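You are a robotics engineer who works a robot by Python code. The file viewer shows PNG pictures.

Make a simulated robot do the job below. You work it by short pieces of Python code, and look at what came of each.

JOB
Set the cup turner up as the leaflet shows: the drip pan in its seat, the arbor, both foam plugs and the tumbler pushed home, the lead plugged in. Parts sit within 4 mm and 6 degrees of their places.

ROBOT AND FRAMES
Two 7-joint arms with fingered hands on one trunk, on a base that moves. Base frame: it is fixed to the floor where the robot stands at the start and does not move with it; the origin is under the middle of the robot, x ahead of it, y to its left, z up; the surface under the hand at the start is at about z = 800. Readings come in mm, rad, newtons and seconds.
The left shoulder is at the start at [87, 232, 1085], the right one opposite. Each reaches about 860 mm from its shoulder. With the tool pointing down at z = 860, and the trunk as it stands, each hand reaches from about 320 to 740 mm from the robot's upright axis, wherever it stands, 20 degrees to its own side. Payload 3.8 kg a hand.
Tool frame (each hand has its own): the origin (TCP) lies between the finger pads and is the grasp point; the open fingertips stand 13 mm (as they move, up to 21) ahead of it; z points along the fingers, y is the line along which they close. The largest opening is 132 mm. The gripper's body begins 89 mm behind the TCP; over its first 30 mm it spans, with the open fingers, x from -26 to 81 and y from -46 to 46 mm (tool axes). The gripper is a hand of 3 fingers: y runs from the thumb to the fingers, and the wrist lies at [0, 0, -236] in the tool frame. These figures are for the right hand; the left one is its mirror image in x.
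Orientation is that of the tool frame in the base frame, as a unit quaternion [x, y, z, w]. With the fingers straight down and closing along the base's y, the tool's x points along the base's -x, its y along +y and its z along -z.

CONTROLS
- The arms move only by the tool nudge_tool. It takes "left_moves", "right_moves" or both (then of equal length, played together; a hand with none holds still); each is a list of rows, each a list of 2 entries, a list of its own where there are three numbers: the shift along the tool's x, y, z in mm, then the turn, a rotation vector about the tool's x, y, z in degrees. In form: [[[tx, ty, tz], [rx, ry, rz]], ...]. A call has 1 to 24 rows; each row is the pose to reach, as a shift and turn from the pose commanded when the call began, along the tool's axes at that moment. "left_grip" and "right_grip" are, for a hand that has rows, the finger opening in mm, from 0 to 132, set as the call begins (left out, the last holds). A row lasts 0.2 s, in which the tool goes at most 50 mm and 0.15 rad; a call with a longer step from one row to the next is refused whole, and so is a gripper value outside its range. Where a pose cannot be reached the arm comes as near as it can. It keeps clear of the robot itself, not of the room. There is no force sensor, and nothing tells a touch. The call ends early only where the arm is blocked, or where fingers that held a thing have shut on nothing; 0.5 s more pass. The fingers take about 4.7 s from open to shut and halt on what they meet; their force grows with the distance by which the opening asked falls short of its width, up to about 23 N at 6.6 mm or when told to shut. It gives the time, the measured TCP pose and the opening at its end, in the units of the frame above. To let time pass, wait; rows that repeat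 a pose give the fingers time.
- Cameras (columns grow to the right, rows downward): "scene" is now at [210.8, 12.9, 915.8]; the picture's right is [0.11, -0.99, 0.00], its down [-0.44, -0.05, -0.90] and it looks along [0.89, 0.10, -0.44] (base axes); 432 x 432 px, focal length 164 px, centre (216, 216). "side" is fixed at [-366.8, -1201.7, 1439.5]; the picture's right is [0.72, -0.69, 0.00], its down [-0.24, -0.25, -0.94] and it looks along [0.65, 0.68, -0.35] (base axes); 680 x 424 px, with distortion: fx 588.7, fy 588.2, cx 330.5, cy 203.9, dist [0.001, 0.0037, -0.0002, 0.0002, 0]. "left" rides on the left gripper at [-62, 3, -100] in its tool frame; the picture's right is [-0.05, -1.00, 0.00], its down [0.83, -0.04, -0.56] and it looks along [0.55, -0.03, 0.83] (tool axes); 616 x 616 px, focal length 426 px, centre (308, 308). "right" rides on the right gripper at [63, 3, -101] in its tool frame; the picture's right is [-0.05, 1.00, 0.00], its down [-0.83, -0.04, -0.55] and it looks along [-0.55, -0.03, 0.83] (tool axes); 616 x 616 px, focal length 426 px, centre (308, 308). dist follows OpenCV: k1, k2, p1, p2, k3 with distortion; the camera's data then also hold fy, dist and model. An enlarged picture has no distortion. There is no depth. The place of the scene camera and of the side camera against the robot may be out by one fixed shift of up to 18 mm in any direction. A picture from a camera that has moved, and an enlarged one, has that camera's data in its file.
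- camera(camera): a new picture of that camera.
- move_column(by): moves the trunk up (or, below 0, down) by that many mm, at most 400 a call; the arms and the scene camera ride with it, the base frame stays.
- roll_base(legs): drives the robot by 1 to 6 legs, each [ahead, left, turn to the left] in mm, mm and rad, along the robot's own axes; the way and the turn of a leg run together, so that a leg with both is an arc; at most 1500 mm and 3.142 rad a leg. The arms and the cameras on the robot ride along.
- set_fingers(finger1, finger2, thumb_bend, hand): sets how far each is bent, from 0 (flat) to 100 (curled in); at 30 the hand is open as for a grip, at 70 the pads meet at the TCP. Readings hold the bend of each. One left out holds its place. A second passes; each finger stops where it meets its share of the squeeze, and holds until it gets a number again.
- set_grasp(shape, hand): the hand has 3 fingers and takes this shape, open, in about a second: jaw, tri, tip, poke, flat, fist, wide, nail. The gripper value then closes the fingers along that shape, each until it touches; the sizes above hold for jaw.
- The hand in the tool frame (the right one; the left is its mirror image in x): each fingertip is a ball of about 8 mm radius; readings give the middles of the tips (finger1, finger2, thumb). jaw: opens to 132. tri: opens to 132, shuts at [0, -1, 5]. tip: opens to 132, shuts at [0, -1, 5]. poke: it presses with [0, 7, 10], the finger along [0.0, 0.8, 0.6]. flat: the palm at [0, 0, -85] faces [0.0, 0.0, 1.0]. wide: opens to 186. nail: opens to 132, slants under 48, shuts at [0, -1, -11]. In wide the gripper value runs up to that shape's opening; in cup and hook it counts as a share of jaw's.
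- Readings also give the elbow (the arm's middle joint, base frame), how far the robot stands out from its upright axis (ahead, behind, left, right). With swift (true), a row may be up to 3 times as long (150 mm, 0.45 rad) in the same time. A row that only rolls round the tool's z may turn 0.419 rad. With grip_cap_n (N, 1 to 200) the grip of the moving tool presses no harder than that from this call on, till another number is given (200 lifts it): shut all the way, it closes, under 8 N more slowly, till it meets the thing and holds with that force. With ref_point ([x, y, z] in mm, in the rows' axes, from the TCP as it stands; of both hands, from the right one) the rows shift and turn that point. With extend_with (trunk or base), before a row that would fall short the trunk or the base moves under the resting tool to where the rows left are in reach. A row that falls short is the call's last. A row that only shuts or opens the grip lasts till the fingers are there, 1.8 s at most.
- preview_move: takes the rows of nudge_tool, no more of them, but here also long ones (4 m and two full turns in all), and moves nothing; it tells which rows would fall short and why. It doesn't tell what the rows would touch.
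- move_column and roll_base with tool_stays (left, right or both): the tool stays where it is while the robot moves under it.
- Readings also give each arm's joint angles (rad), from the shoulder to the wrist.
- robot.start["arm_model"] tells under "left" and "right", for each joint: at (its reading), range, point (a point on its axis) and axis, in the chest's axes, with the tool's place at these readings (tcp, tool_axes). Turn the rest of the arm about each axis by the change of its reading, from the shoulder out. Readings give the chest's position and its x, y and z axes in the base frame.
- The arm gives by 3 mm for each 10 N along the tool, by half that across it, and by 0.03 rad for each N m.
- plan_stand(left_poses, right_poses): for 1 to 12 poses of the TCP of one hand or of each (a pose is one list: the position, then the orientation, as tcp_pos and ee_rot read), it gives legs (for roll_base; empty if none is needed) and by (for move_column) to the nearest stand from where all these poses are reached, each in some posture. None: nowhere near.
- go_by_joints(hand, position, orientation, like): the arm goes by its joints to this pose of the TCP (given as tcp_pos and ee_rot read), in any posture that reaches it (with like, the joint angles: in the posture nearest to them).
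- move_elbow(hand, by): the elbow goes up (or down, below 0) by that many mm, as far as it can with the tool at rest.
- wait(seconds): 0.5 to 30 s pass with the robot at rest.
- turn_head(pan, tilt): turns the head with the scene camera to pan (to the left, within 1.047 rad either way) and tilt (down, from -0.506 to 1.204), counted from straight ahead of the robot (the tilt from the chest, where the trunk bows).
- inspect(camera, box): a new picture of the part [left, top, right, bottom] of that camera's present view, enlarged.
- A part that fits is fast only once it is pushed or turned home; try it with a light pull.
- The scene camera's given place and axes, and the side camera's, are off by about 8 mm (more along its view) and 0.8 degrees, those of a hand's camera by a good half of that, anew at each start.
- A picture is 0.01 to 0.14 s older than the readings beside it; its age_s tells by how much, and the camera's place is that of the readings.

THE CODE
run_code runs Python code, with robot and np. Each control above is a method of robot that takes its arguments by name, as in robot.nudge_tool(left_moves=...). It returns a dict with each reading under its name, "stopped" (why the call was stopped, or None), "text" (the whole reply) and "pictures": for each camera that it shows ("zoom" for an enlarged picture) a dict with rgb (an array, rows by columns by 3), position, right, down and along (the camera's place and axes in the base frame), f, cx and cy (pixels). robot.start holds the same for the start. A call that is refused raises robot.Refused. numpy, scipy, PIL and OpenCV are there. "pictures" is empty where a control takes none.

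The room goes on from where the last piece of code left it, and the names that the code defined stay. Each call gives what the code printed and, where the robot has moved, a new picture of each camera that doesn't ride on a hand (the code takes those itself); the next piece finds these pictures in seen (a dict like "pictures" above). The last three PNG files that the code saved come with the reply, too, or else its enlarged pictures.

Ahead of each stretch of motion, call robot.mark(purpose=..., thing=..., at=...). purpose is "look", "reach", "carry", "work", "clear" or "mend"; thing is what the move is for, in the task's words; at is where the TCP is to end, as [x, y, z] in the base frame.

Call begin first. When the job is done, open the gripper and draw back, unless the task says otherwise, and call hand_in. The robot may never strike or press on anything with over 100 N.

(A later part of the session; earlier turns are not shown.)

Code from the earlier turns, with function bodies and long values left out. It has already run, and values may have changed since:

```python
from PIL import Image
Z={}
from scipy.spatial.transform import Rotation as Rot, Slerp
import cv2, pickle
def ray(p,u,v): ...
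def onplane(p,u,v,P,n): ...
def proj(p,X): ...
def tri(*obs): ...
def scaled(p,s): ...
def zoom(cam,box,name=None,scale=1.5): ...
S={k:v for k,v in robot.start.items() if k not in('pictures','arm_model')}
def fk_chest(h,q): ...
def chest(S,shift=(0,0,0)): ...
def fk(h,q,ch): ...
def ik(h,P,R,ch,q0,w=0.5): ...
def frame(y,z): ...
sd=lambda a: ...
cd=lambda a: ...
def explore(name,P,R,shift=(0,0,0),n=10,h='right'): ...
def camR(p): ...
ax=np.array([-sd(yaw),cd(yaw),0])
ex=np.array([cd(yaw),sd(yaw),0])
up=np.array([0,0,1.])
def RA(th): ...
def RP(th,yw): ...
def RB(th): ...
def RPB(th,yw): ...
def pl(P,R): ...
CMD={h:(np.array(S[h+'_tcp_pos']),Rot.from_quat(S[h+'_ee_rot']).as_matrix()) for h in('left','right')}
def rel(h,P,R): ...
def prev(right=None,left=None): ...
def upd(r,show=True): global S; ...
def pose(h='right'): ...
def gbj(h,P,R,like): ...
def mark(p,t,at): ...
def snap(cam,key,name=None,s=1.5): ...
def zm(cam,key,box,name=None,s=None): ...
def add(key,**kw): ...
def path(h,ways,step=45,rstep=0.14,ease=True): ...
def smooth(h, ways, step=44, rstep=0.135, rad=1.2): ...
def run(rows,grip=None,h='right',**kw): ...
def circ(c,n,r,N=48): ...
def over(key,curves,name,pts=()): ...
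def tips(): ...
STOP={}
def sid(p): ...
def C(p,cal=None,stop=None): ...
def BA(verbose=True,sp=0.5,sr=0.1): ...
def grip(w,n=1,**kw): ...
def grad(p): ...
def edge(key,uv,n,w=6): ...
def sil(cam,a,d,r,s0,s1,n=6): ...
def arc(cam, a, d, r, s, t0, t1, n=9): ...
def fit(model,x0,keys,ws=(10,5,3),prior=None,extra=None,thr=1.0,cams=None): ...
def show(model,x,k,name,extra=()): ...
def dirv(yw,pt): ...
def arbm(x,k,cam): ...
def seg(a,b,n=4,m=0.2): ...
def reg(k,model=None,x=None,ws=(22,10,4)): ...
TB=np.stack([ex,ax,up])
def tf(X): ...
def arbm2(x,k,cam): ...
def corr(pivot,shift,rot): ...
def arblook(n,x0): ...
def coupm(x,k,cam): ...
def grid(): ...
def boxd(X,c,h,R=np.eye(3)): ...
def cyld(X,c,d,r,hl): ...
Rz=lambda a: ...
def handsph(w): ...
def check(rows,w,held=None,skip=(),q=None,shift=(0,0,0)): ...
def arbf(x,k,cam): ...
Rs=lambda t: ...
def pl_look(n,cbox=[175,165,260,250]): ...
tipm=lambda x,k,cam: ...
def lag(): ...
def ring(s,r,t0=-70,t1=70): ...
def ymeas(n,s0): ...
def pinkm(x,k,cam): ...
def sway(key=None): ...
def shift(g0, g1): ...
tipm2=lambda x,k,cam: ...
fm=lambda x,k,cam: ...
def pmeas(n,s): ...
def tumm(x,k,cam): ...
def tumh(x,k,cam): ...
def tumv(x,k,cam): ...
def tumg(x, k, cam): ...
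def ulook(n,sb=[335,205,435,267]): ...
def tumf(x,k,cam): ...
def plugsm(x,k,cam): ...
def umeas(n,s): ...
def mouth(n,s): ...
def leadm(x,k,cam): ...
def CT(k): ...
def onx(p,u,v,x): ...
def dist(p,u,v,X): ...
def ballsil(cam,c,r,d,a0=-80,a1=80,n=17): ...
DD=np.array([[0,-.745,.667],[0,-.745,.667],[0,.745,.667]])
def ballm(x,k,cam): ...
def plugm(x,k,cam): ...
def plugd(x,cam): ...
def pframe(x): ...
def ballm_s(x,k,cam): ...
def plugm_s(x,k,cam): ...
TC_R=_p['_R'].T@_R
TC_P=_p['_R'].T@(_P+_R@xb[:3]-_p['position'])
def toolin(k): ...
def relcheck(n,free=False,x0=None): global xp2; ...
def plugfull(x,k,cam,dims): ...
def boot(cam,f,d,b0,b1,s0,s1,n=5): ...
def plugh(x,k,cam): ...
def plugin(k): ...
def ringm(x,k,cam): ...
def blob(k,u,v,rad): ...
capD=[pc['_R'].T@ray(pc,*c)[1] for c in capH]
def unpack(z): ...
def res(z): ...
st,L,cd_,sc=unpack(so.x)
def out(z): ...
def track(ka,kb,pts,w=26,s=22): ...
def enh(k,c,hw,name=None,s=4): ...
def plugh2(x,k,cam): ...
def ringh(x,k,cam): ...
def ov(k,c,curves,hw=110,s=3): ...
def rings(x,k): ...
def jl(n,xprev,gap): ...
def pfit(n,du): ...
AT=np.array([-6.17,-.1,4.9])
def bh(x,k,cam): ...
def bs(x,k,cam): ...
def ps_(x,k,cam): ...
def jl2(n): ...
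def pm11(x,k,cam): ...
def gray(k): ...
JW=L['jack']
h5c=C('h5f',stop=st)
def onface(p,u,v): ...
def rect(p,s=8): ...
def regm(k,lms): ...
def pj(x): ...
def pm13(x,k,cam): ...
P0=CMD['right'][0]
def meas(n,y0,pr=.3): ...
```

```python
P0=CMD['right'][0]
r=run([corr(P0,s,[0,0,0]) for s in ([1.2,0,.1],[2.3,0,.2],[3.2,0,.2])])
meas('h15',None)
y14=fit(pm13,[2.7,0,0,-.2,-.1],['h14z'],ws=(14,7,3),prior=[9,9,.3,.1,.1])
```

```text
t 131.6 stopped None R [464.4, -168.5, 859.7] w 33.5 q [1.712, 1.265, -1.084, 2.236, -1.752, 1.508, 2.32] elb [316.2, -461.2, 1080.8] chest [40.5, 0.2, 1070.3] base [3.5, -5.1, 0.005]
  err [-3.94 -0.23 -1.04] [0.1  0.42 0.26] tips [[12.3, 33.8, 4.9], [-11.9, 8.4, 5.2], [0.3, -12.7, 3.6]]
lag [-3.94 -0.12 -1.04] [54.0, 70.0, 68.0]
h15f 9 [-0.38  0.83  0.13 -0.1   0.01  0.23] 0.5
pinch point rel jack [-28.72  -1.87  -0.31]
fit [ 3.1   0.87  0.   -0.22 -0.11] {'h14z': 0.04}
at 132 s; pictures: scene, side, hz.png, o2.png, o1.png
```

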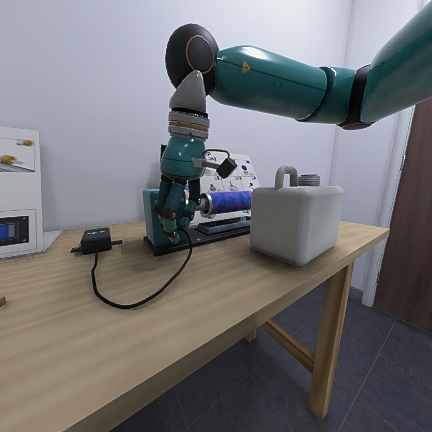

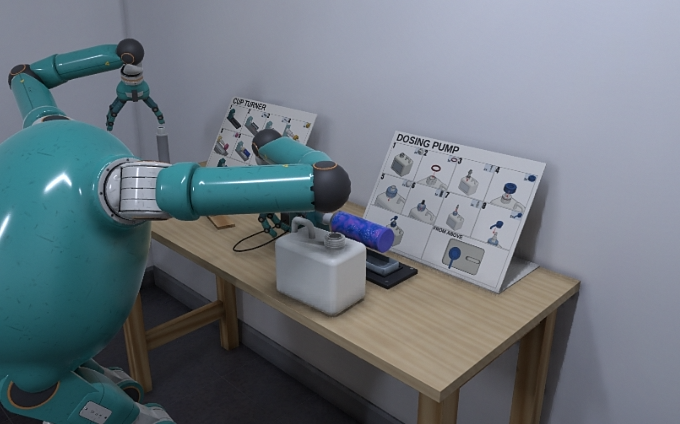

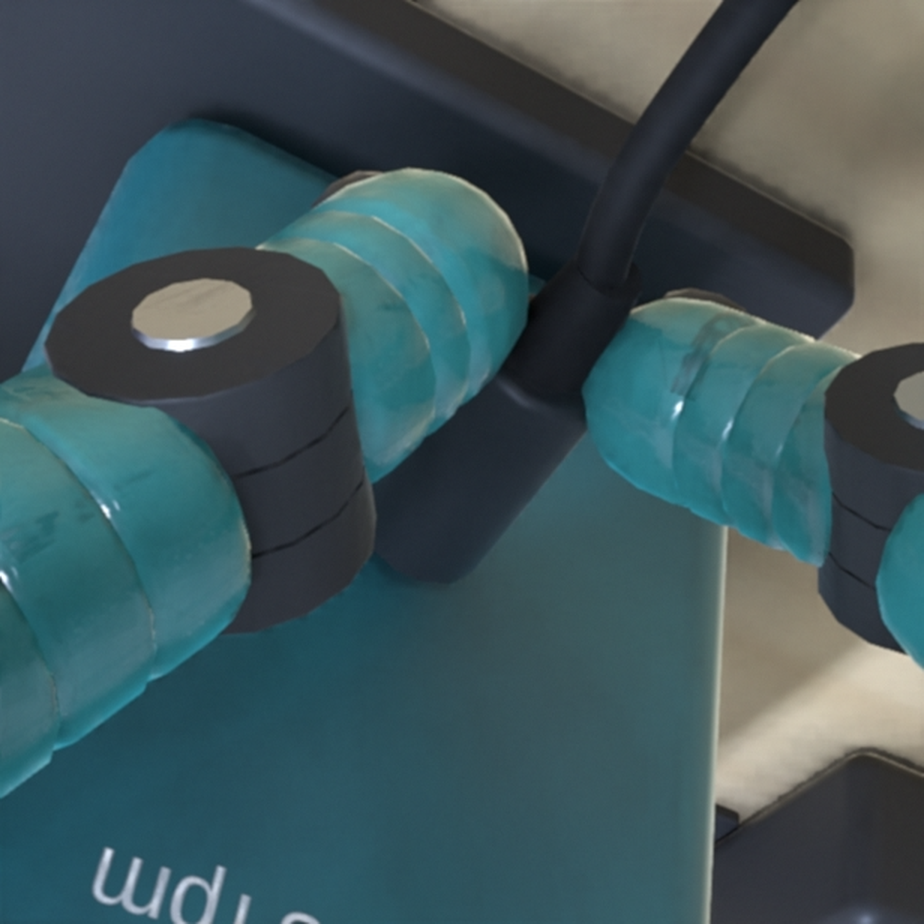

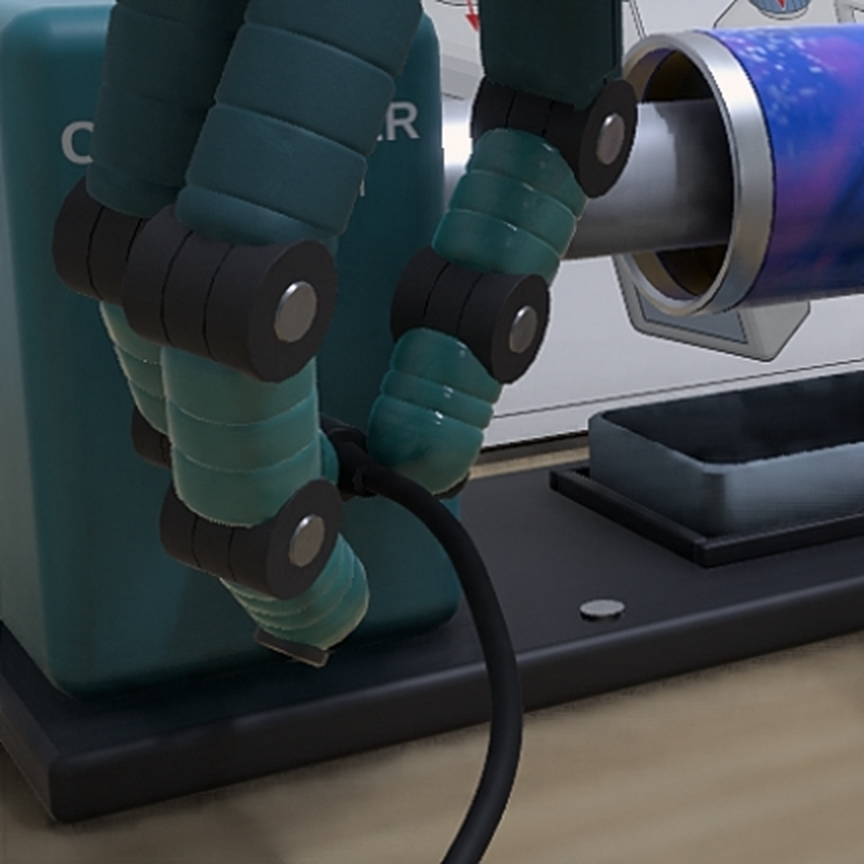

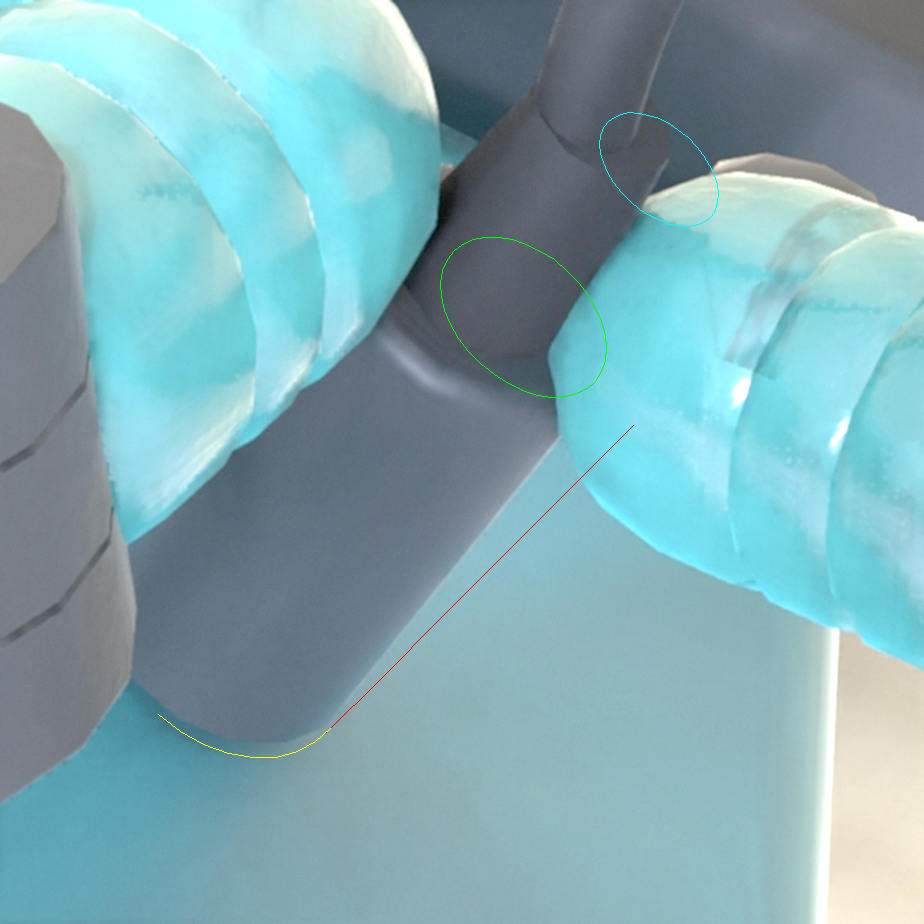

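```python
def pm15(x,k,cam):
    o=pm11(pj(x),k,cam); f=pj(x)[:3]; d=pframe(pj(x))[0]
    return [sil(cam,f,d,6.11,-21,-1,8)[1]]+arc(cam,f,d,6.11,0,-70,5,8)+boot(cam,f,d,3.81,2.63,-31,-35)[:1]+arc(cam,f,d,2.63,-36,-125,-95,3)
y15=fit(pm15,[1.3,4.5,0,-.2,-.1],['h15z'],ws=(14,7,3),prior=[9,9,3,.2,.1])
p=C('h15z'); f=pj(y15)[:3]; d=pframe(pj(y15))[0]; cam=p['position']
over('h15z',pm15(y15,0,cam)+arc(cam,f,d,3.81,-26,-180,180,37)+arc(cam,f,d,2.63,-36,-180,180,37),'o1.png')
def sover(k,y,name):
    s=sid(Z[k]); STOP[s]=np.zeros(6); p=C(k); u,v=proj(p,L['screw1']); o,dd=ray(p,*blob(k,u,v,45*p['f']/2024)); X=L['screw1']; STOP[s][:3]=X-(o+dd*((X-o)@dd))
    cam=C(k)['position']; f=pj(y)[:3]; d=pframe(pj(y))[0]
    over(k,arc(cam,f,d,6,-26,-180,180,37)+arc(cam,f,d,2.63,-36,-180,180,37),name)
zm('scene','h15t',[165,212,205,252]); sover('h15t',y15,'o2.png'); im=np.asarray(Image.open('o2.png')).astype(float); Image.fromarray((255*np.clip(im/130,0,1)**.7).astype(np.uint8)).save('o2.png')
Pt,Rt=toolin('h15f'); print((np.array(S['right_fingertips'])@Rt.T+Pt-(f-26*d))@pframe(pj(y15)).T)
```

```text
fit [ 0.84  4.13  1.29 -0.45 -0.11] {'h15z': 0.03}
[[-34.13  20.64  -6.78]
 [ -1.2   10.88   0.4 ]
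 [ -1.43 -13.51   1.76]]
at 132 s; pictures: o1.png, o2.png
```

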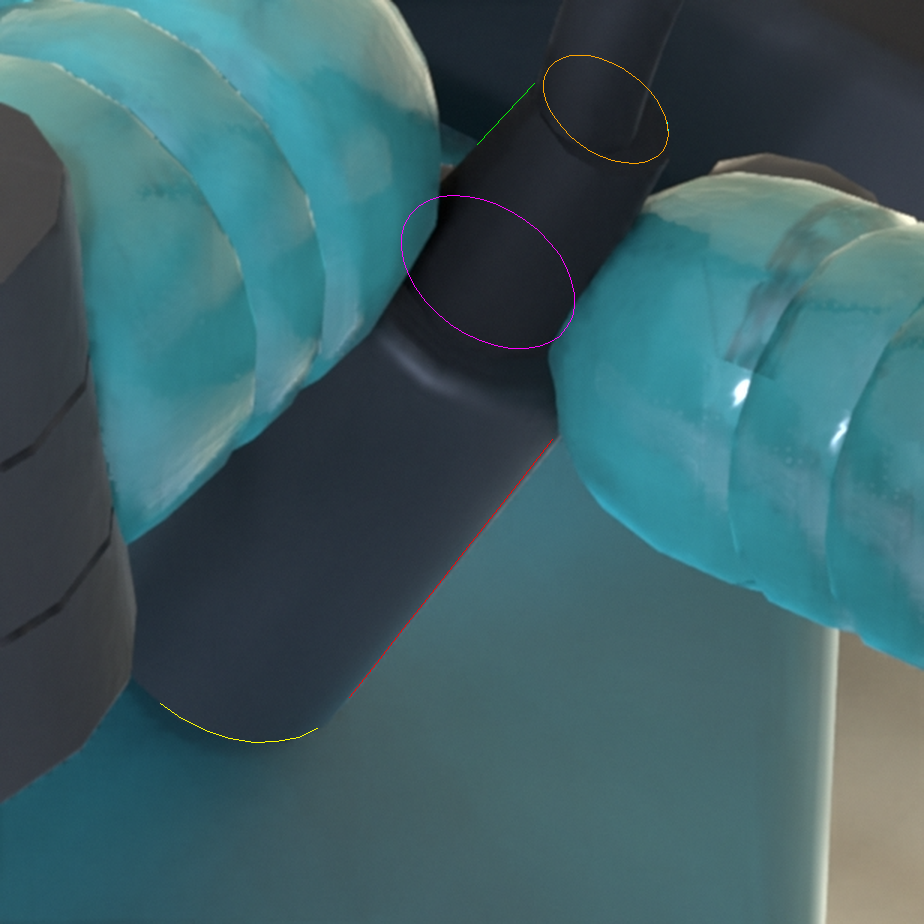

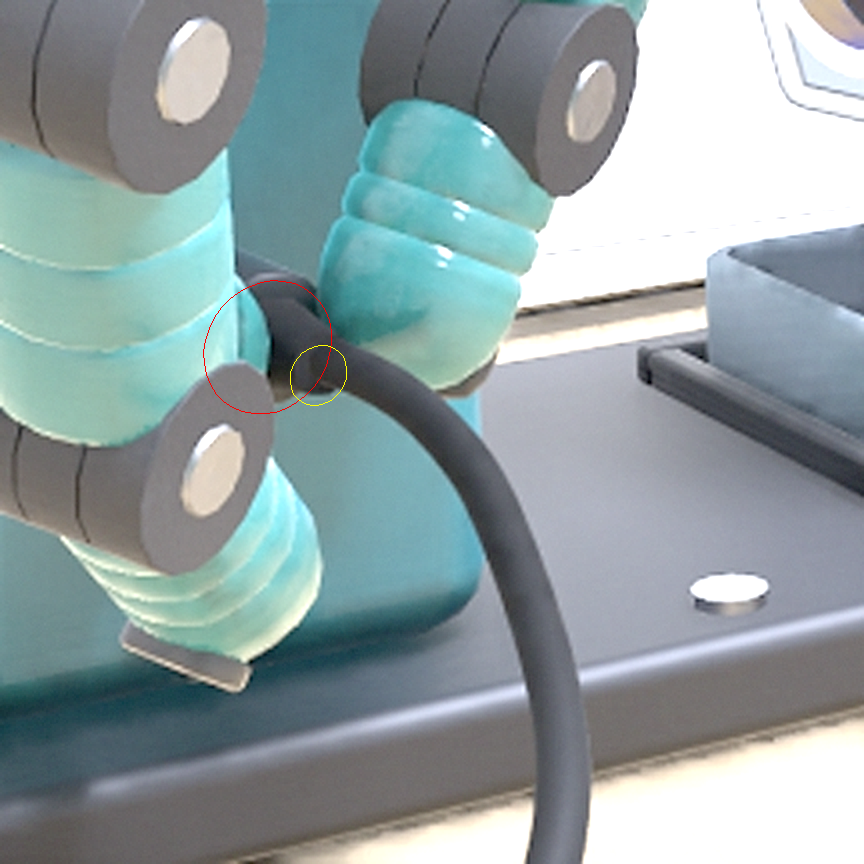

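```python
P0=CMD['right'][0]
r=run([corr(P0,s,[0,0,0]) for s in ([0,1.1,0],[.5,2.1,0],[1.3,2.1,0])])
meas('h16',None)
def pm16(x,k,cam):
    f=pj(x)[:3]; d=pframe(pj(x))[0]
    return [sil(cam,f,d,6.11,-17,-1,8)[1]]+arc(cam,f,d,6.11,0,-70,-20,6)
y16=fit(pm16,[.4,1,0,-.2,-.1],['h16z'],ws=(18,7,3),prior=[9,9,.3,.2,.1])
```

```text
t 132.7 stopped None R [464.4, -165.6, 860.8] w 28.8 q [1.716, 1.255, -1.086, 2.229, -1.752, 1.513, 2.323] elb [321.9, -458.5, 1078.2] chest [40.6, 1.0, 1070.2] base [3.4, -5.1, 0.005]
  err [-5.18  0.54  0.06] [-0.12  0.47 -0.02] tips [[12.3, 33.8, 4.9], [-11.9, 8.4, 5.2], [-0.4, -7.6, 2.9]]
lag [-5.17  0.68  0.06] [54.0, 70.0, 69.0]
h16f 8 [ 1.4   0.3  -1.45 -0.07 -0.15  0.15] 0.5
pinch point rel jack [-27.38  -0.23  -0.27]
fit [ 0.15  2.45 -0.   -0.31 -0.11] {'h16z': 0.02}
at 133 s; pictures: scene, side, hz.png, o2.png, o1.png
```

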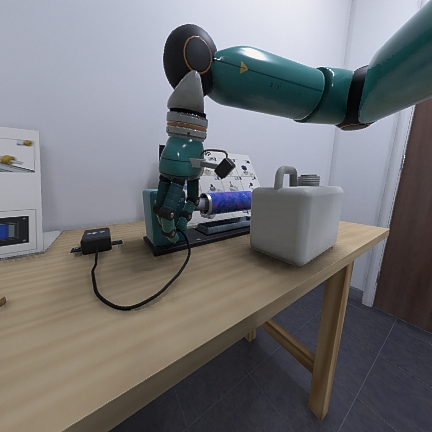

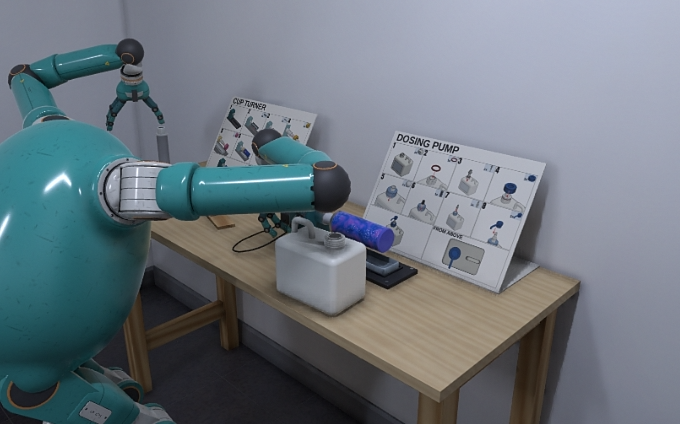

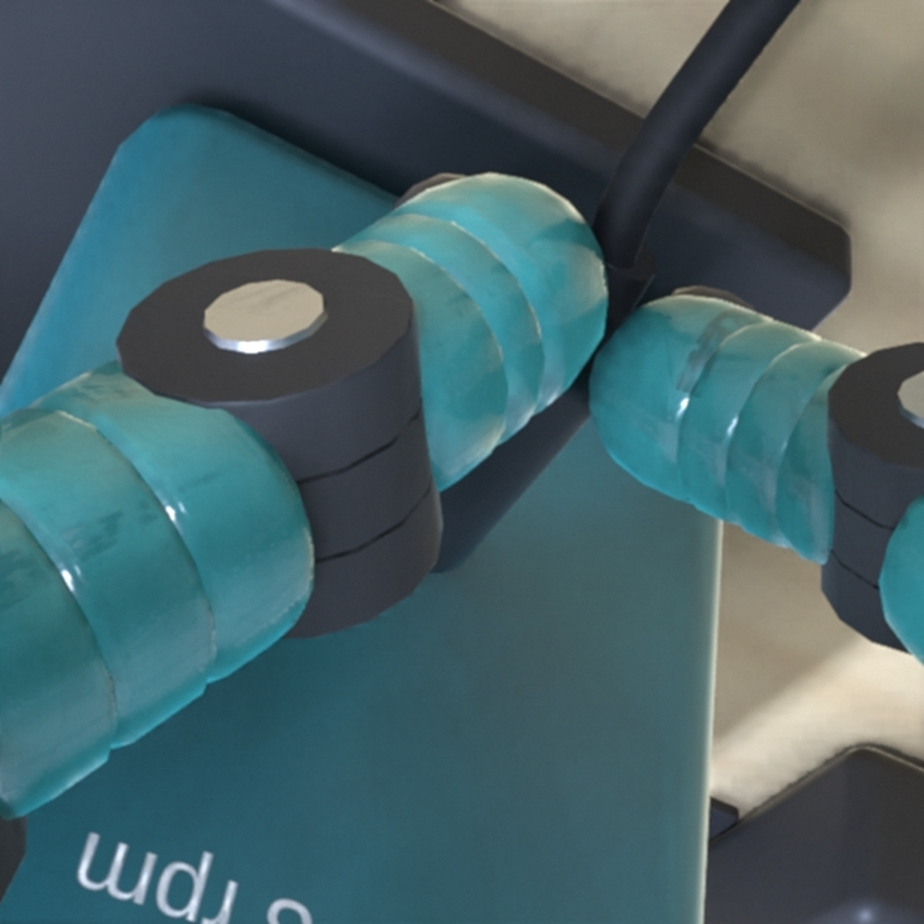

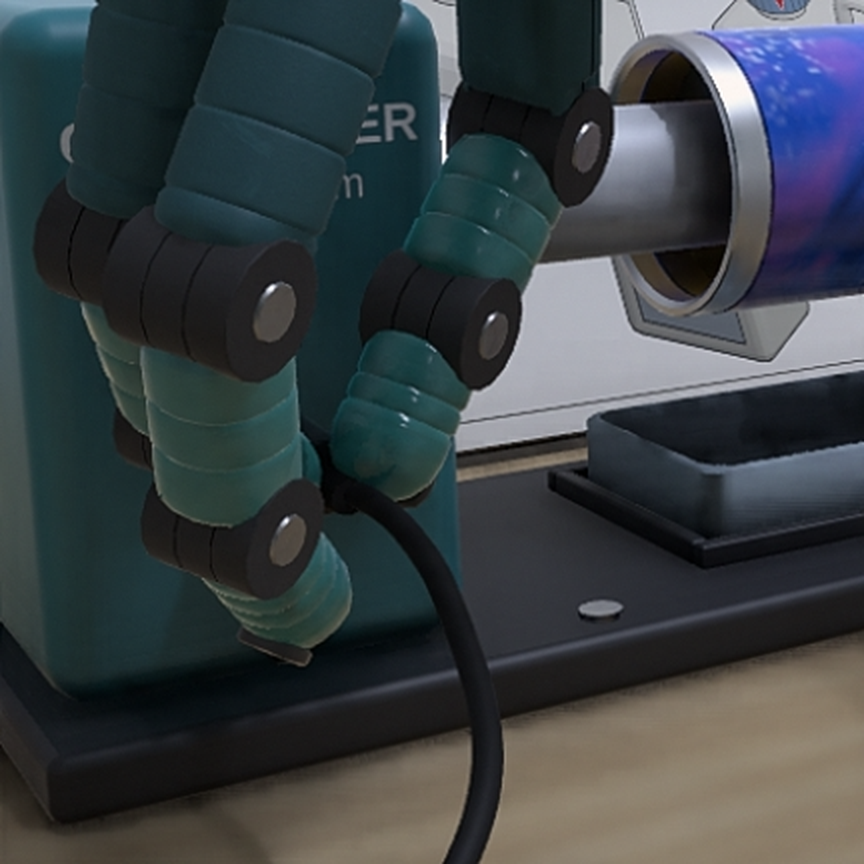

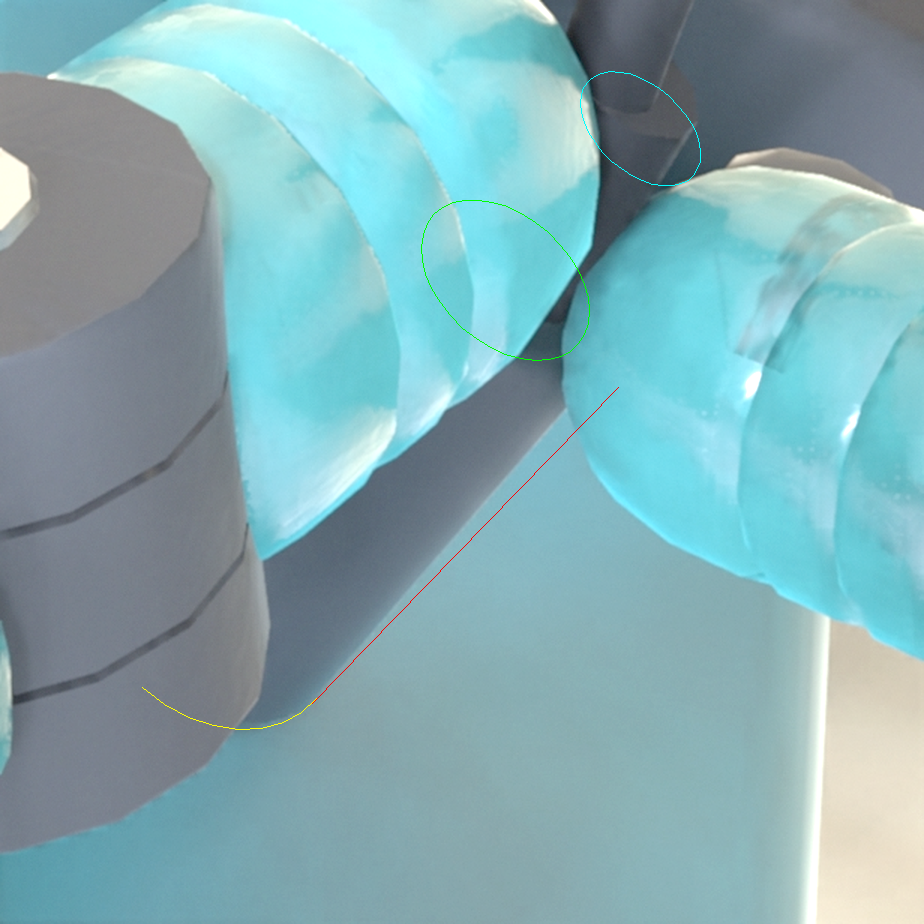

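```python
P0=CMD['right'][0]
mark('work','lead',P0-6*ex)
r=run([corr(P0,s,[0,0,0]) for s in ([-3.2,0,0],[-6,0,0])])
meas('h17',None); Image.fromarray(np.asarray(Z['h17s']['rgb'])).save('keep17.png')
r=robot.set_fingers(finger2=65.5,thumb_bend=66.5,hand='right'); upd(r); print(S['right_fingertips'],S['right_bend'],lag())
meas('h18',None)
capT=np.array([TC_R.T@(capD[i]*cd_[i]-TC_P) for i in range(4)]); print('caps in tool',capT)
for k in ('h16f','h18f'):
    Pt,Rt=toolin(k); print(k,(np.array([[0,*capT[3,1:]],[-capT[3,0],*capT[3,1:]],[0,*capT[2,1:]]])@Rt.T+Pt-JW)@TB.T)
print('motor edges',[TB@(onface(h5c,u,v)-JW) for u,v in [(236,850),(285,650),(674,860),(620,640)]])
```

```text
t 133.6 stopped None R [467.4, -166.7, 861.6] w 31.4 q [1.714, 1.26, -1.08, 2.238, -1.766, 1.511, 2.335] elb [321.1, -460.9, 1081.5] chest [43.3, -0.9, 1069.6] base [3.6, -5.1, 0.005]
  err [ 3.82 -0.4   0.86] [ 0.04 -0.34 -0.2 ] tips [[12.3, 33.8, 4.9], [-11.7, 6.1, 3.8], [-0.2, -10.8, 3.4]]
lag [ 3.8  -0.5   0.86] [54.0, 71.0, 69.0]
h17f 8 [ 1.69  2.29 -1.59 -0.04 -0.06  0.18] 0.8
pinch point rel jack [-26.75  -0.48   0.93]
t 134.8 stopped None R [464.3, -166.6, 860.4] w 36.0 q [1.712, 1.262, -1.082, 2.244, -1.759, 1.513, 2.337] elb [316.1, -461.4, 1081.5] chest [43.0, -0.4, 1068.4] base [3.5, -5.1, 0.005]
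[[12.3, 33.8, 4.9], [-11.6, 17.1, 4.9], [-0.3, -14.8, 3.9]] [54.0, 65.0, 65.0] [ 0.71 -0.32 -0.34]
lag [ 0.71 -0.32 -0.34] [54.0, 65.0, 65.0]
h18f 9 [ 0.94  0.71  1.09 -0.1  -0.07  0.09] 0.4
pinch point rel jack [-28.65  -0.28   0.08]
caps in tool [[ 22.46  41.54 -43.37]
 [ 21.43  28.41 -12.06]
 [ 10.87 -20.57 -16.04]
 [ 11.4  -41.86 -42.42]]
h16f [[-21.08 -39.49  49.13]
 [-11.96 -33.12  51.61]
 [-26.25 -21.18  21.07]]
h18f [[-22.73 -39.61  49.47]
 [-13.62 -33.27  52.01]
 [-27.7  -21.25  21.41]]
motor edges [array([  0.  , -33.3 ,  63.92]), array([ -0.  , -33.86,  28.02]), array([ 0.  , 32.98, 64.15]), array([-0.  , 32.95, 23.23])]
at 135 s; pictures: scene, side, hz.png, o2.png, o1.png
```

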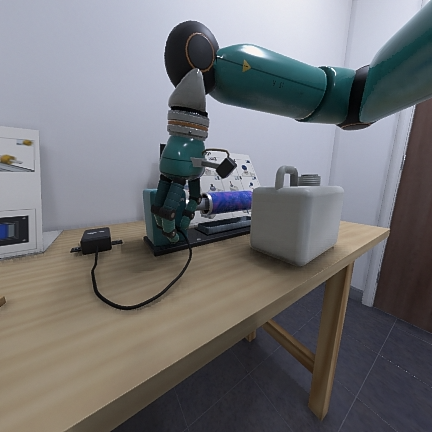

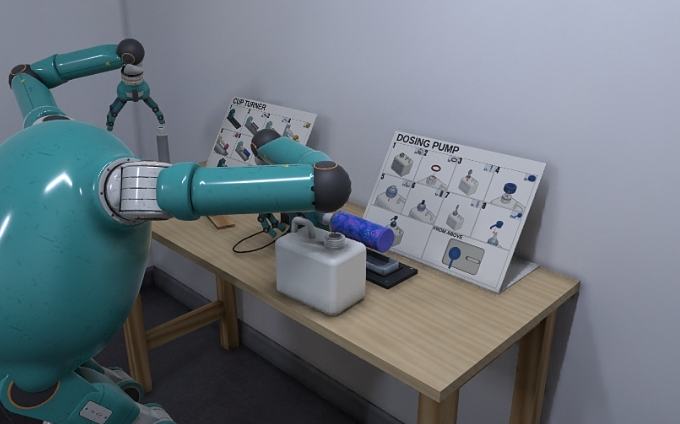

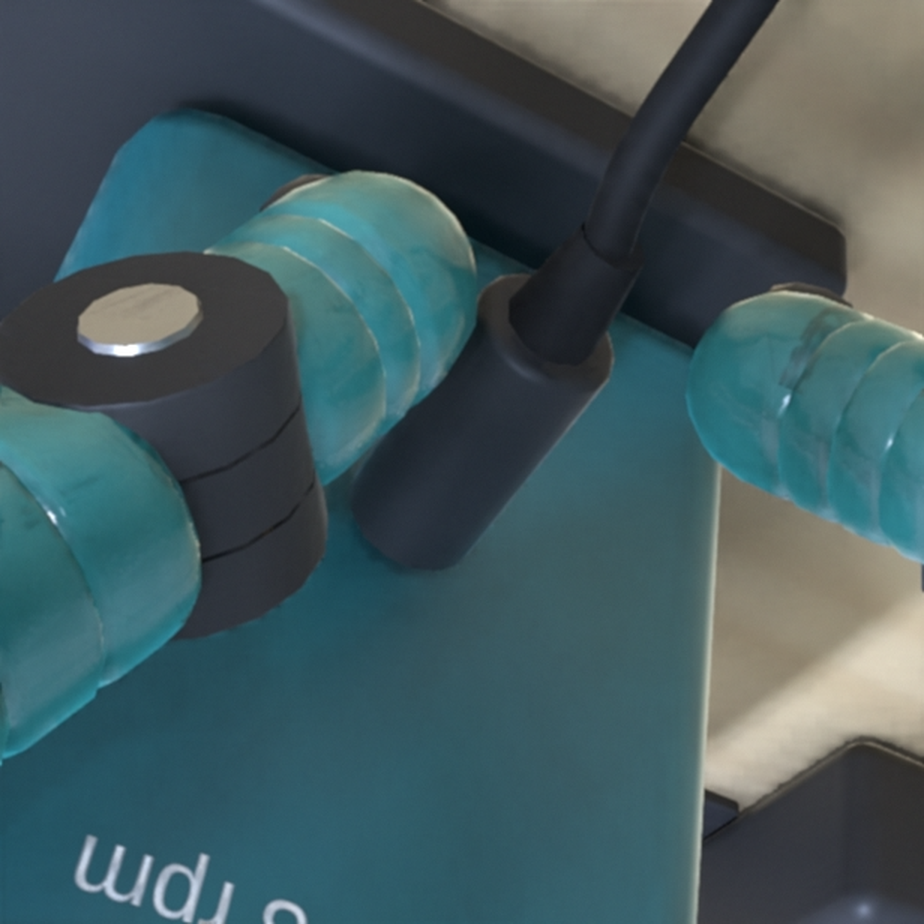

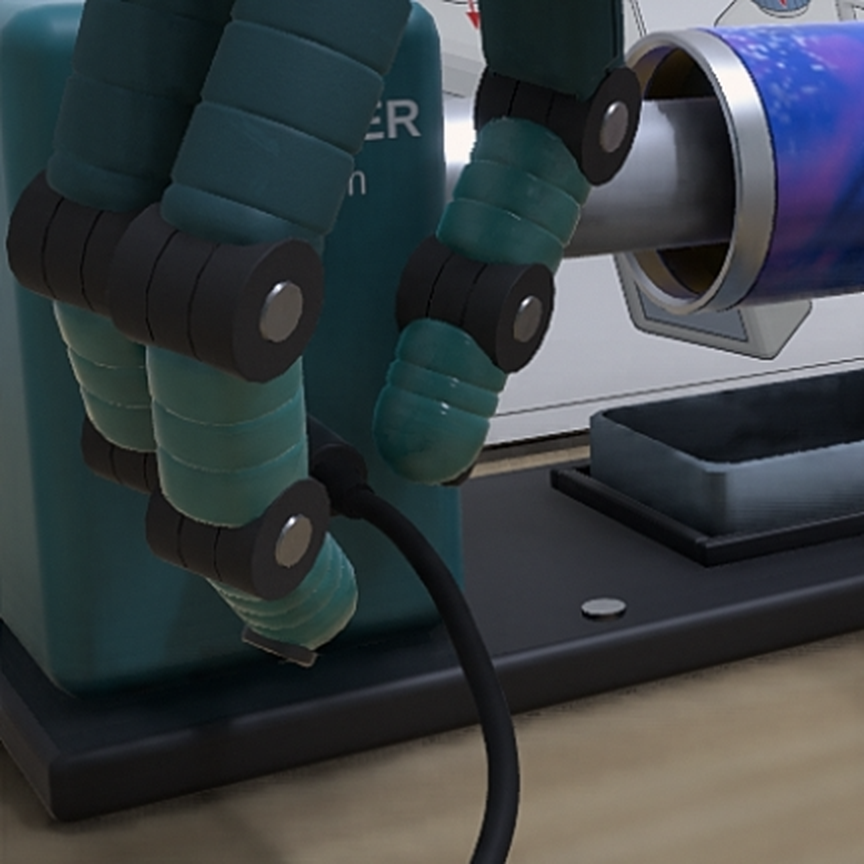

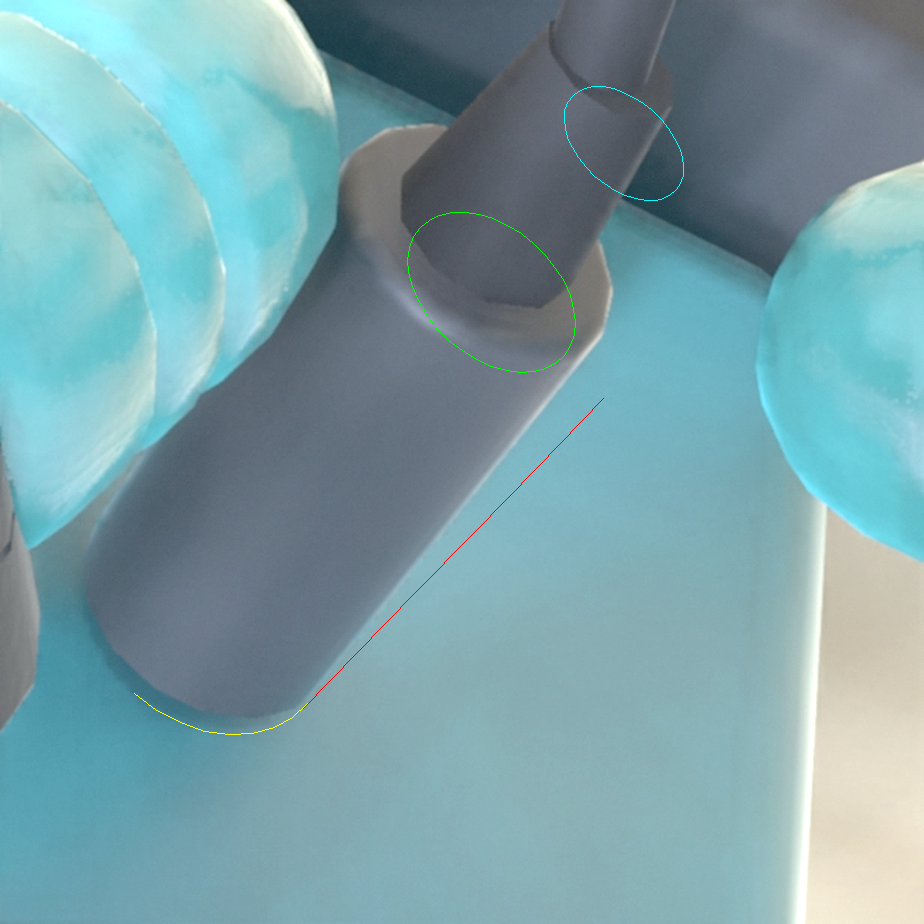

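```python
def pm18(x,k,cam):
    f=pj(x)[:3]; d=pframe(pj(x))[0]
    if Z[k]['cam']=='scene': return arc(cam,f,d,5.85,-25.75,95,135,4)+arc(cam,f,d,5.85,-25.75,-135,-95,4)[:0]
    return [sil(cam,f,d,6.11,-23,-1,8)[1],sil(cam,f,d,6.11,-5,-1,3)[0]]+arc(cam,f,d,6.11,0,-75,75,11)+boot(cam,f,d,3.81,2.63,-32,-35)+arc(cam,f,d,5.85,-25.75,110,135,3)+arc(cam,f,d,5.85,-25.75,-135,-110,3)
y18=fit(pm18,[1.3,2.5,4,-.2,-.1],['h18z'],ws=(18,7,3),prior=[9,9,9,.3,.15])
p=C('h18z'); f=pj(y18)[:3]; d=pframe(pj(y18))[0]; cam=p['position']
over('h18z',pm18(y18,'h18z',cam)+arc(cam,f,d,3.81,-26,-180,180,37)+arc(cam,f,d,2.63,-36,-180,180,37),'o1.png')
zm('scene','h18t',[165,212,205,252]); sover('h18t',y18,'o2.png'); im=np.asarray(Image.open('o2.png')).astype(float); Image.fromarray((255*np.clip(im/130,0,1)**.7).astype(np.uint8)).save('o2.png')
A=np.concatenate([np.asarray(Z[k]['rgb'])[150:650,300:760] for k in ('h16','h17','h18')],1); B=np.concatenate([np.asarray(Z[k]['rgb'])[300:680,150:610] for k in ('h16s','h17s','h18s')],1)
Image.fromarray((255*np.clip(np.concatenate([A,B],0)/170,0,1)**.65).astype(np.uint8)).save('hz.png')
```

```text
fit [ 0.66  1.44  5.49 -0.37 -0.16] {'h18z': 0.07}
at 135 s; pictures: o1.png, o2.png, hz.png
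```

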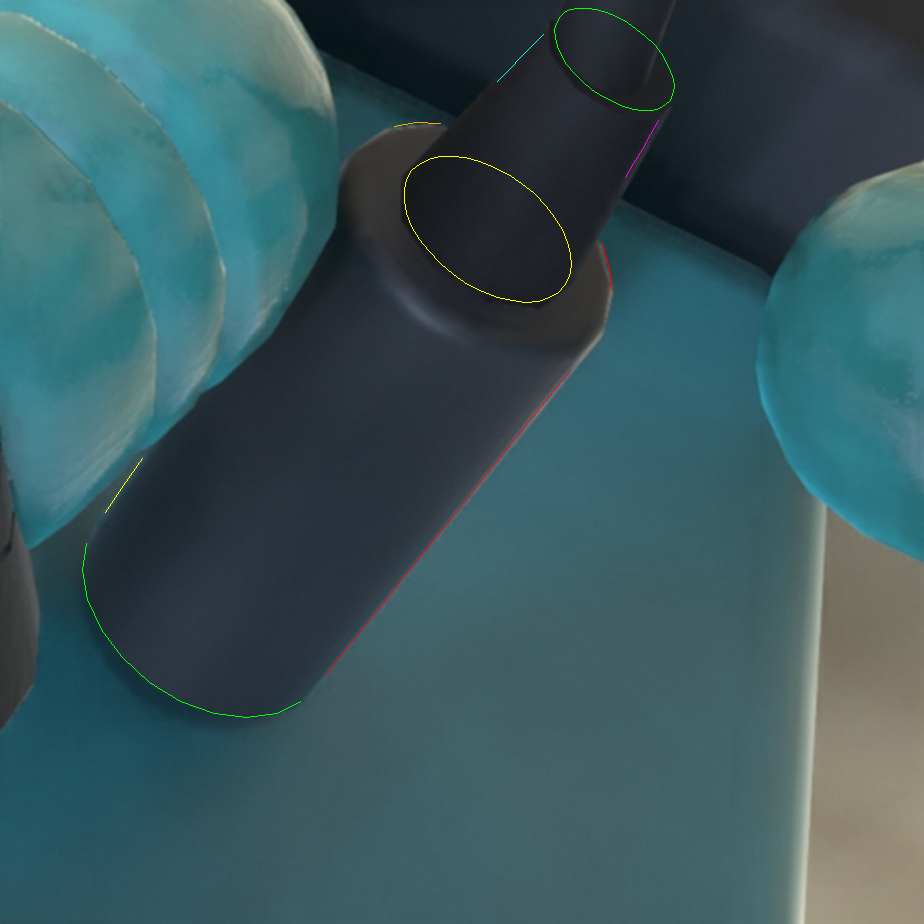

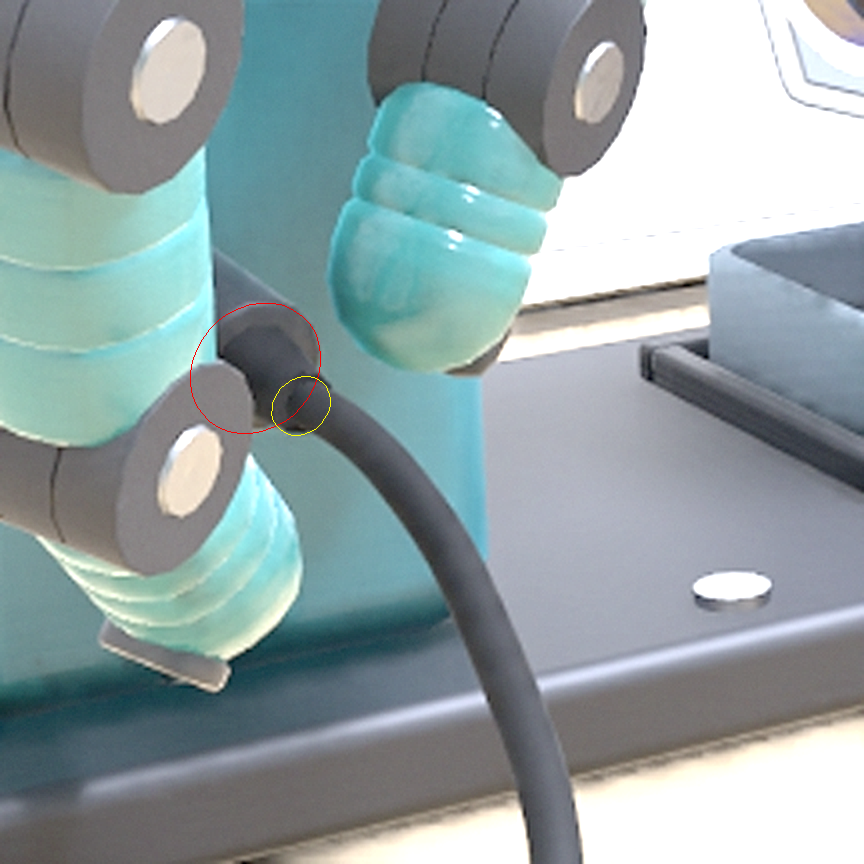

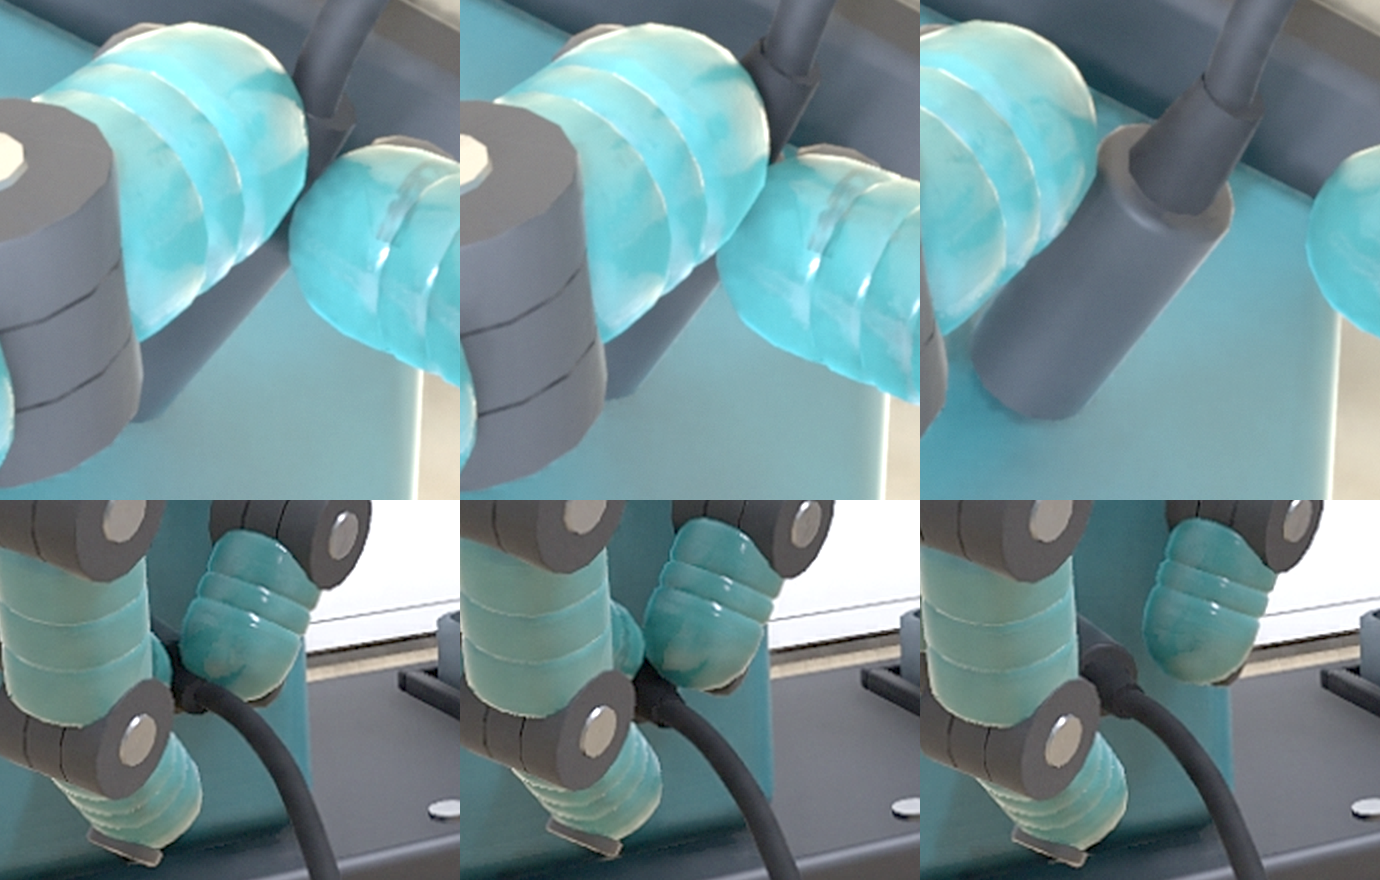

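```python
Pt,Rt=toolin('h18f'); T=np.array([[11.75,33.8,4.9],[-11.75,16.7,5.3],[0,-15.4,4.3]]); Th=T@Rt.T+Pt
def tb(x,k,cam): return [ballsil(cam,np.array(x[:3]),x[3],Rt@DD[2],-65,65)]
xt=fit(tb,np.r_[Th[2]+[-1,-.5,1.5],8.8],['h18','h18t'],ws=(16,7,3)); print('thumb true - hand-cam model (ex,ax,up)',TB@(xt[:3]-Th[2]),'tool',Rt.T@(xt[:3]-Th[2]))
show(tb,xt,'h18t','o2.png')
def pr_(x,k,cam):
    f=pj(x)[:3]; d=pframe(pj(x))[0]
    if Z[k]['cam']=='scene': return [sil(cam,f,d,6.05,-23,-9,6)[0]]+arc(cam,f,d,5.85,-25.75,100,170,5)
    return pm18(x,k,cam)
y18b=fit(pr_,y18,['h18z','h18t'],ws=(8,4,3),prior=[9,9,9,.3,.3]); show(pr_,y18b,'h18t','o1.png')
print('thumb rel jack',TB@(xt[:3]-JW),'plug axis at -21.5',TB@(pj(y18b)[:3]-21*pframe(pj(y18b))[0]-JW))
```

```text
fit [ 473.94 -180.1   859.14    8.53] {'h18': 0.04, 'h18t': 0.06}
thumb true - hand-cam model (ex,ax,up) [-2.13 -0.52  2.38] tool [ 1.47  0.45 -2.85]
fit [ 0.47  1.66  5.58 -0.27 -0.36] {'h18z': 0.07, 'h18t': 0.16}
thumb rel jack [-27.54 -16.95   3.49] plug axis at -21.5 [-21.36  -0.89  -2.45]
at 135 s; pictures: o2.png, o1.png
```

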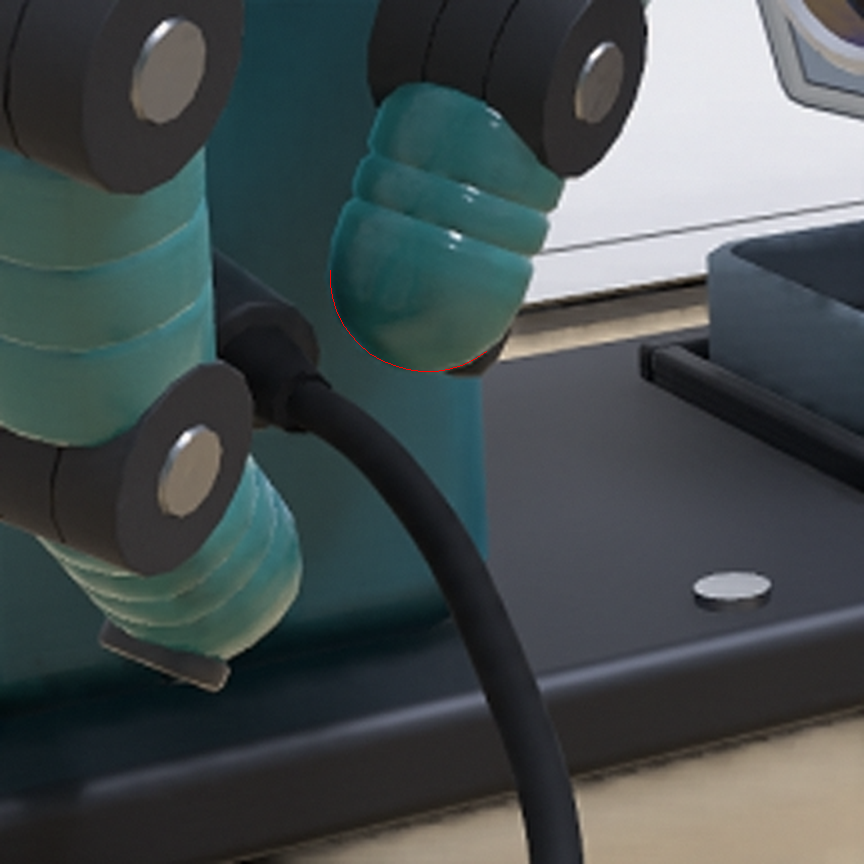

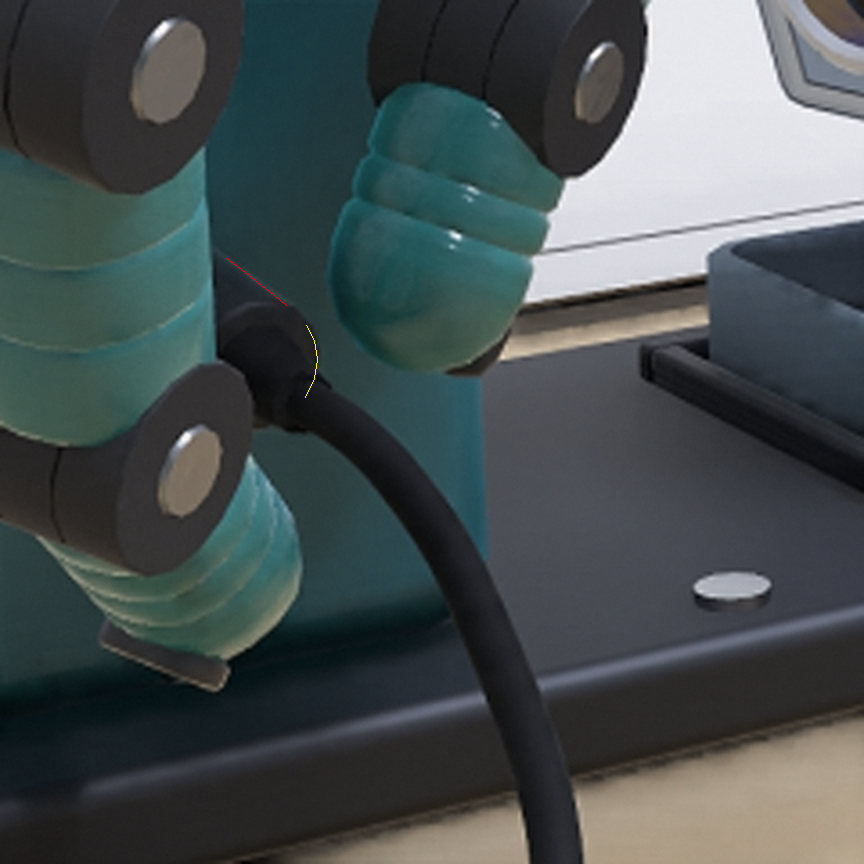

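```python
TC_P=TC_P+TC_R@np.array([1.47,.45,-2.85])
AT=np.array([-6.1,-.05,4.5]); Pt,Rt=toolin('h18f'); now=TB@(Pt+Rt@AT-JW); print(now)
Pc,Rc=CMD['right']; A0=Pc+Rc@AT; A1=A0+TB.T@(np.array([-20.3,-1.1,-3.0])-now)
R3=Rot.from_rotvec(-12*ax,degrees=True).as_matrix()@RP(3,28); sl=Slerp([0,1],Rot.from_matrix([Rc,R3]))
rows=[(A0+(A1-A0)*f-sl(f).as_matrix()@AT,sl(f).as_matrix()) for f in (.35,.75,1)]
mark('mend','lead',rows[-1][0])
r=run(rows); meas('h19',None)
y19=fit(pm16,y18,['h19z'],ws=(12,6,3),prior=[9,9,.3,.2,.1])
```

```text
[-30.98  -0.81   2.83]
t 135.7 stopped None R [472.8, -166.2, 855.0] w 35.9 q [1.721, 1.25, -1.11, 2.213, -1.775, 1.496, 2.449] elb [322.0, -458.6, 1078.1] chest [43.1, -0.5, 1068.5] base [3.5, -5.1, 0.005]
  err [-1.04 -0.6   0.18] [0.24 0.09 0.02] tips [[12.3, 33.8, 4.9], [-11.6, 17.1, 4.9], [-0.3, -14.8, 3.9]]
lag [-1.06 -0.57  0.18] [54.0, 65.0, 65.0]
h19f 9 [ 1.67  0.68  0.46 -0.37 -0.2   0.66] 1.3
pinch point rel jack [-21.69  -0.68  -2.15]
fit [ 0.58  1.46  5.5  -0.43 -0.16] {'h19z': 0.03}
at 136 s; pictures: scene, side, hz.png, o2.png, o1.png
```

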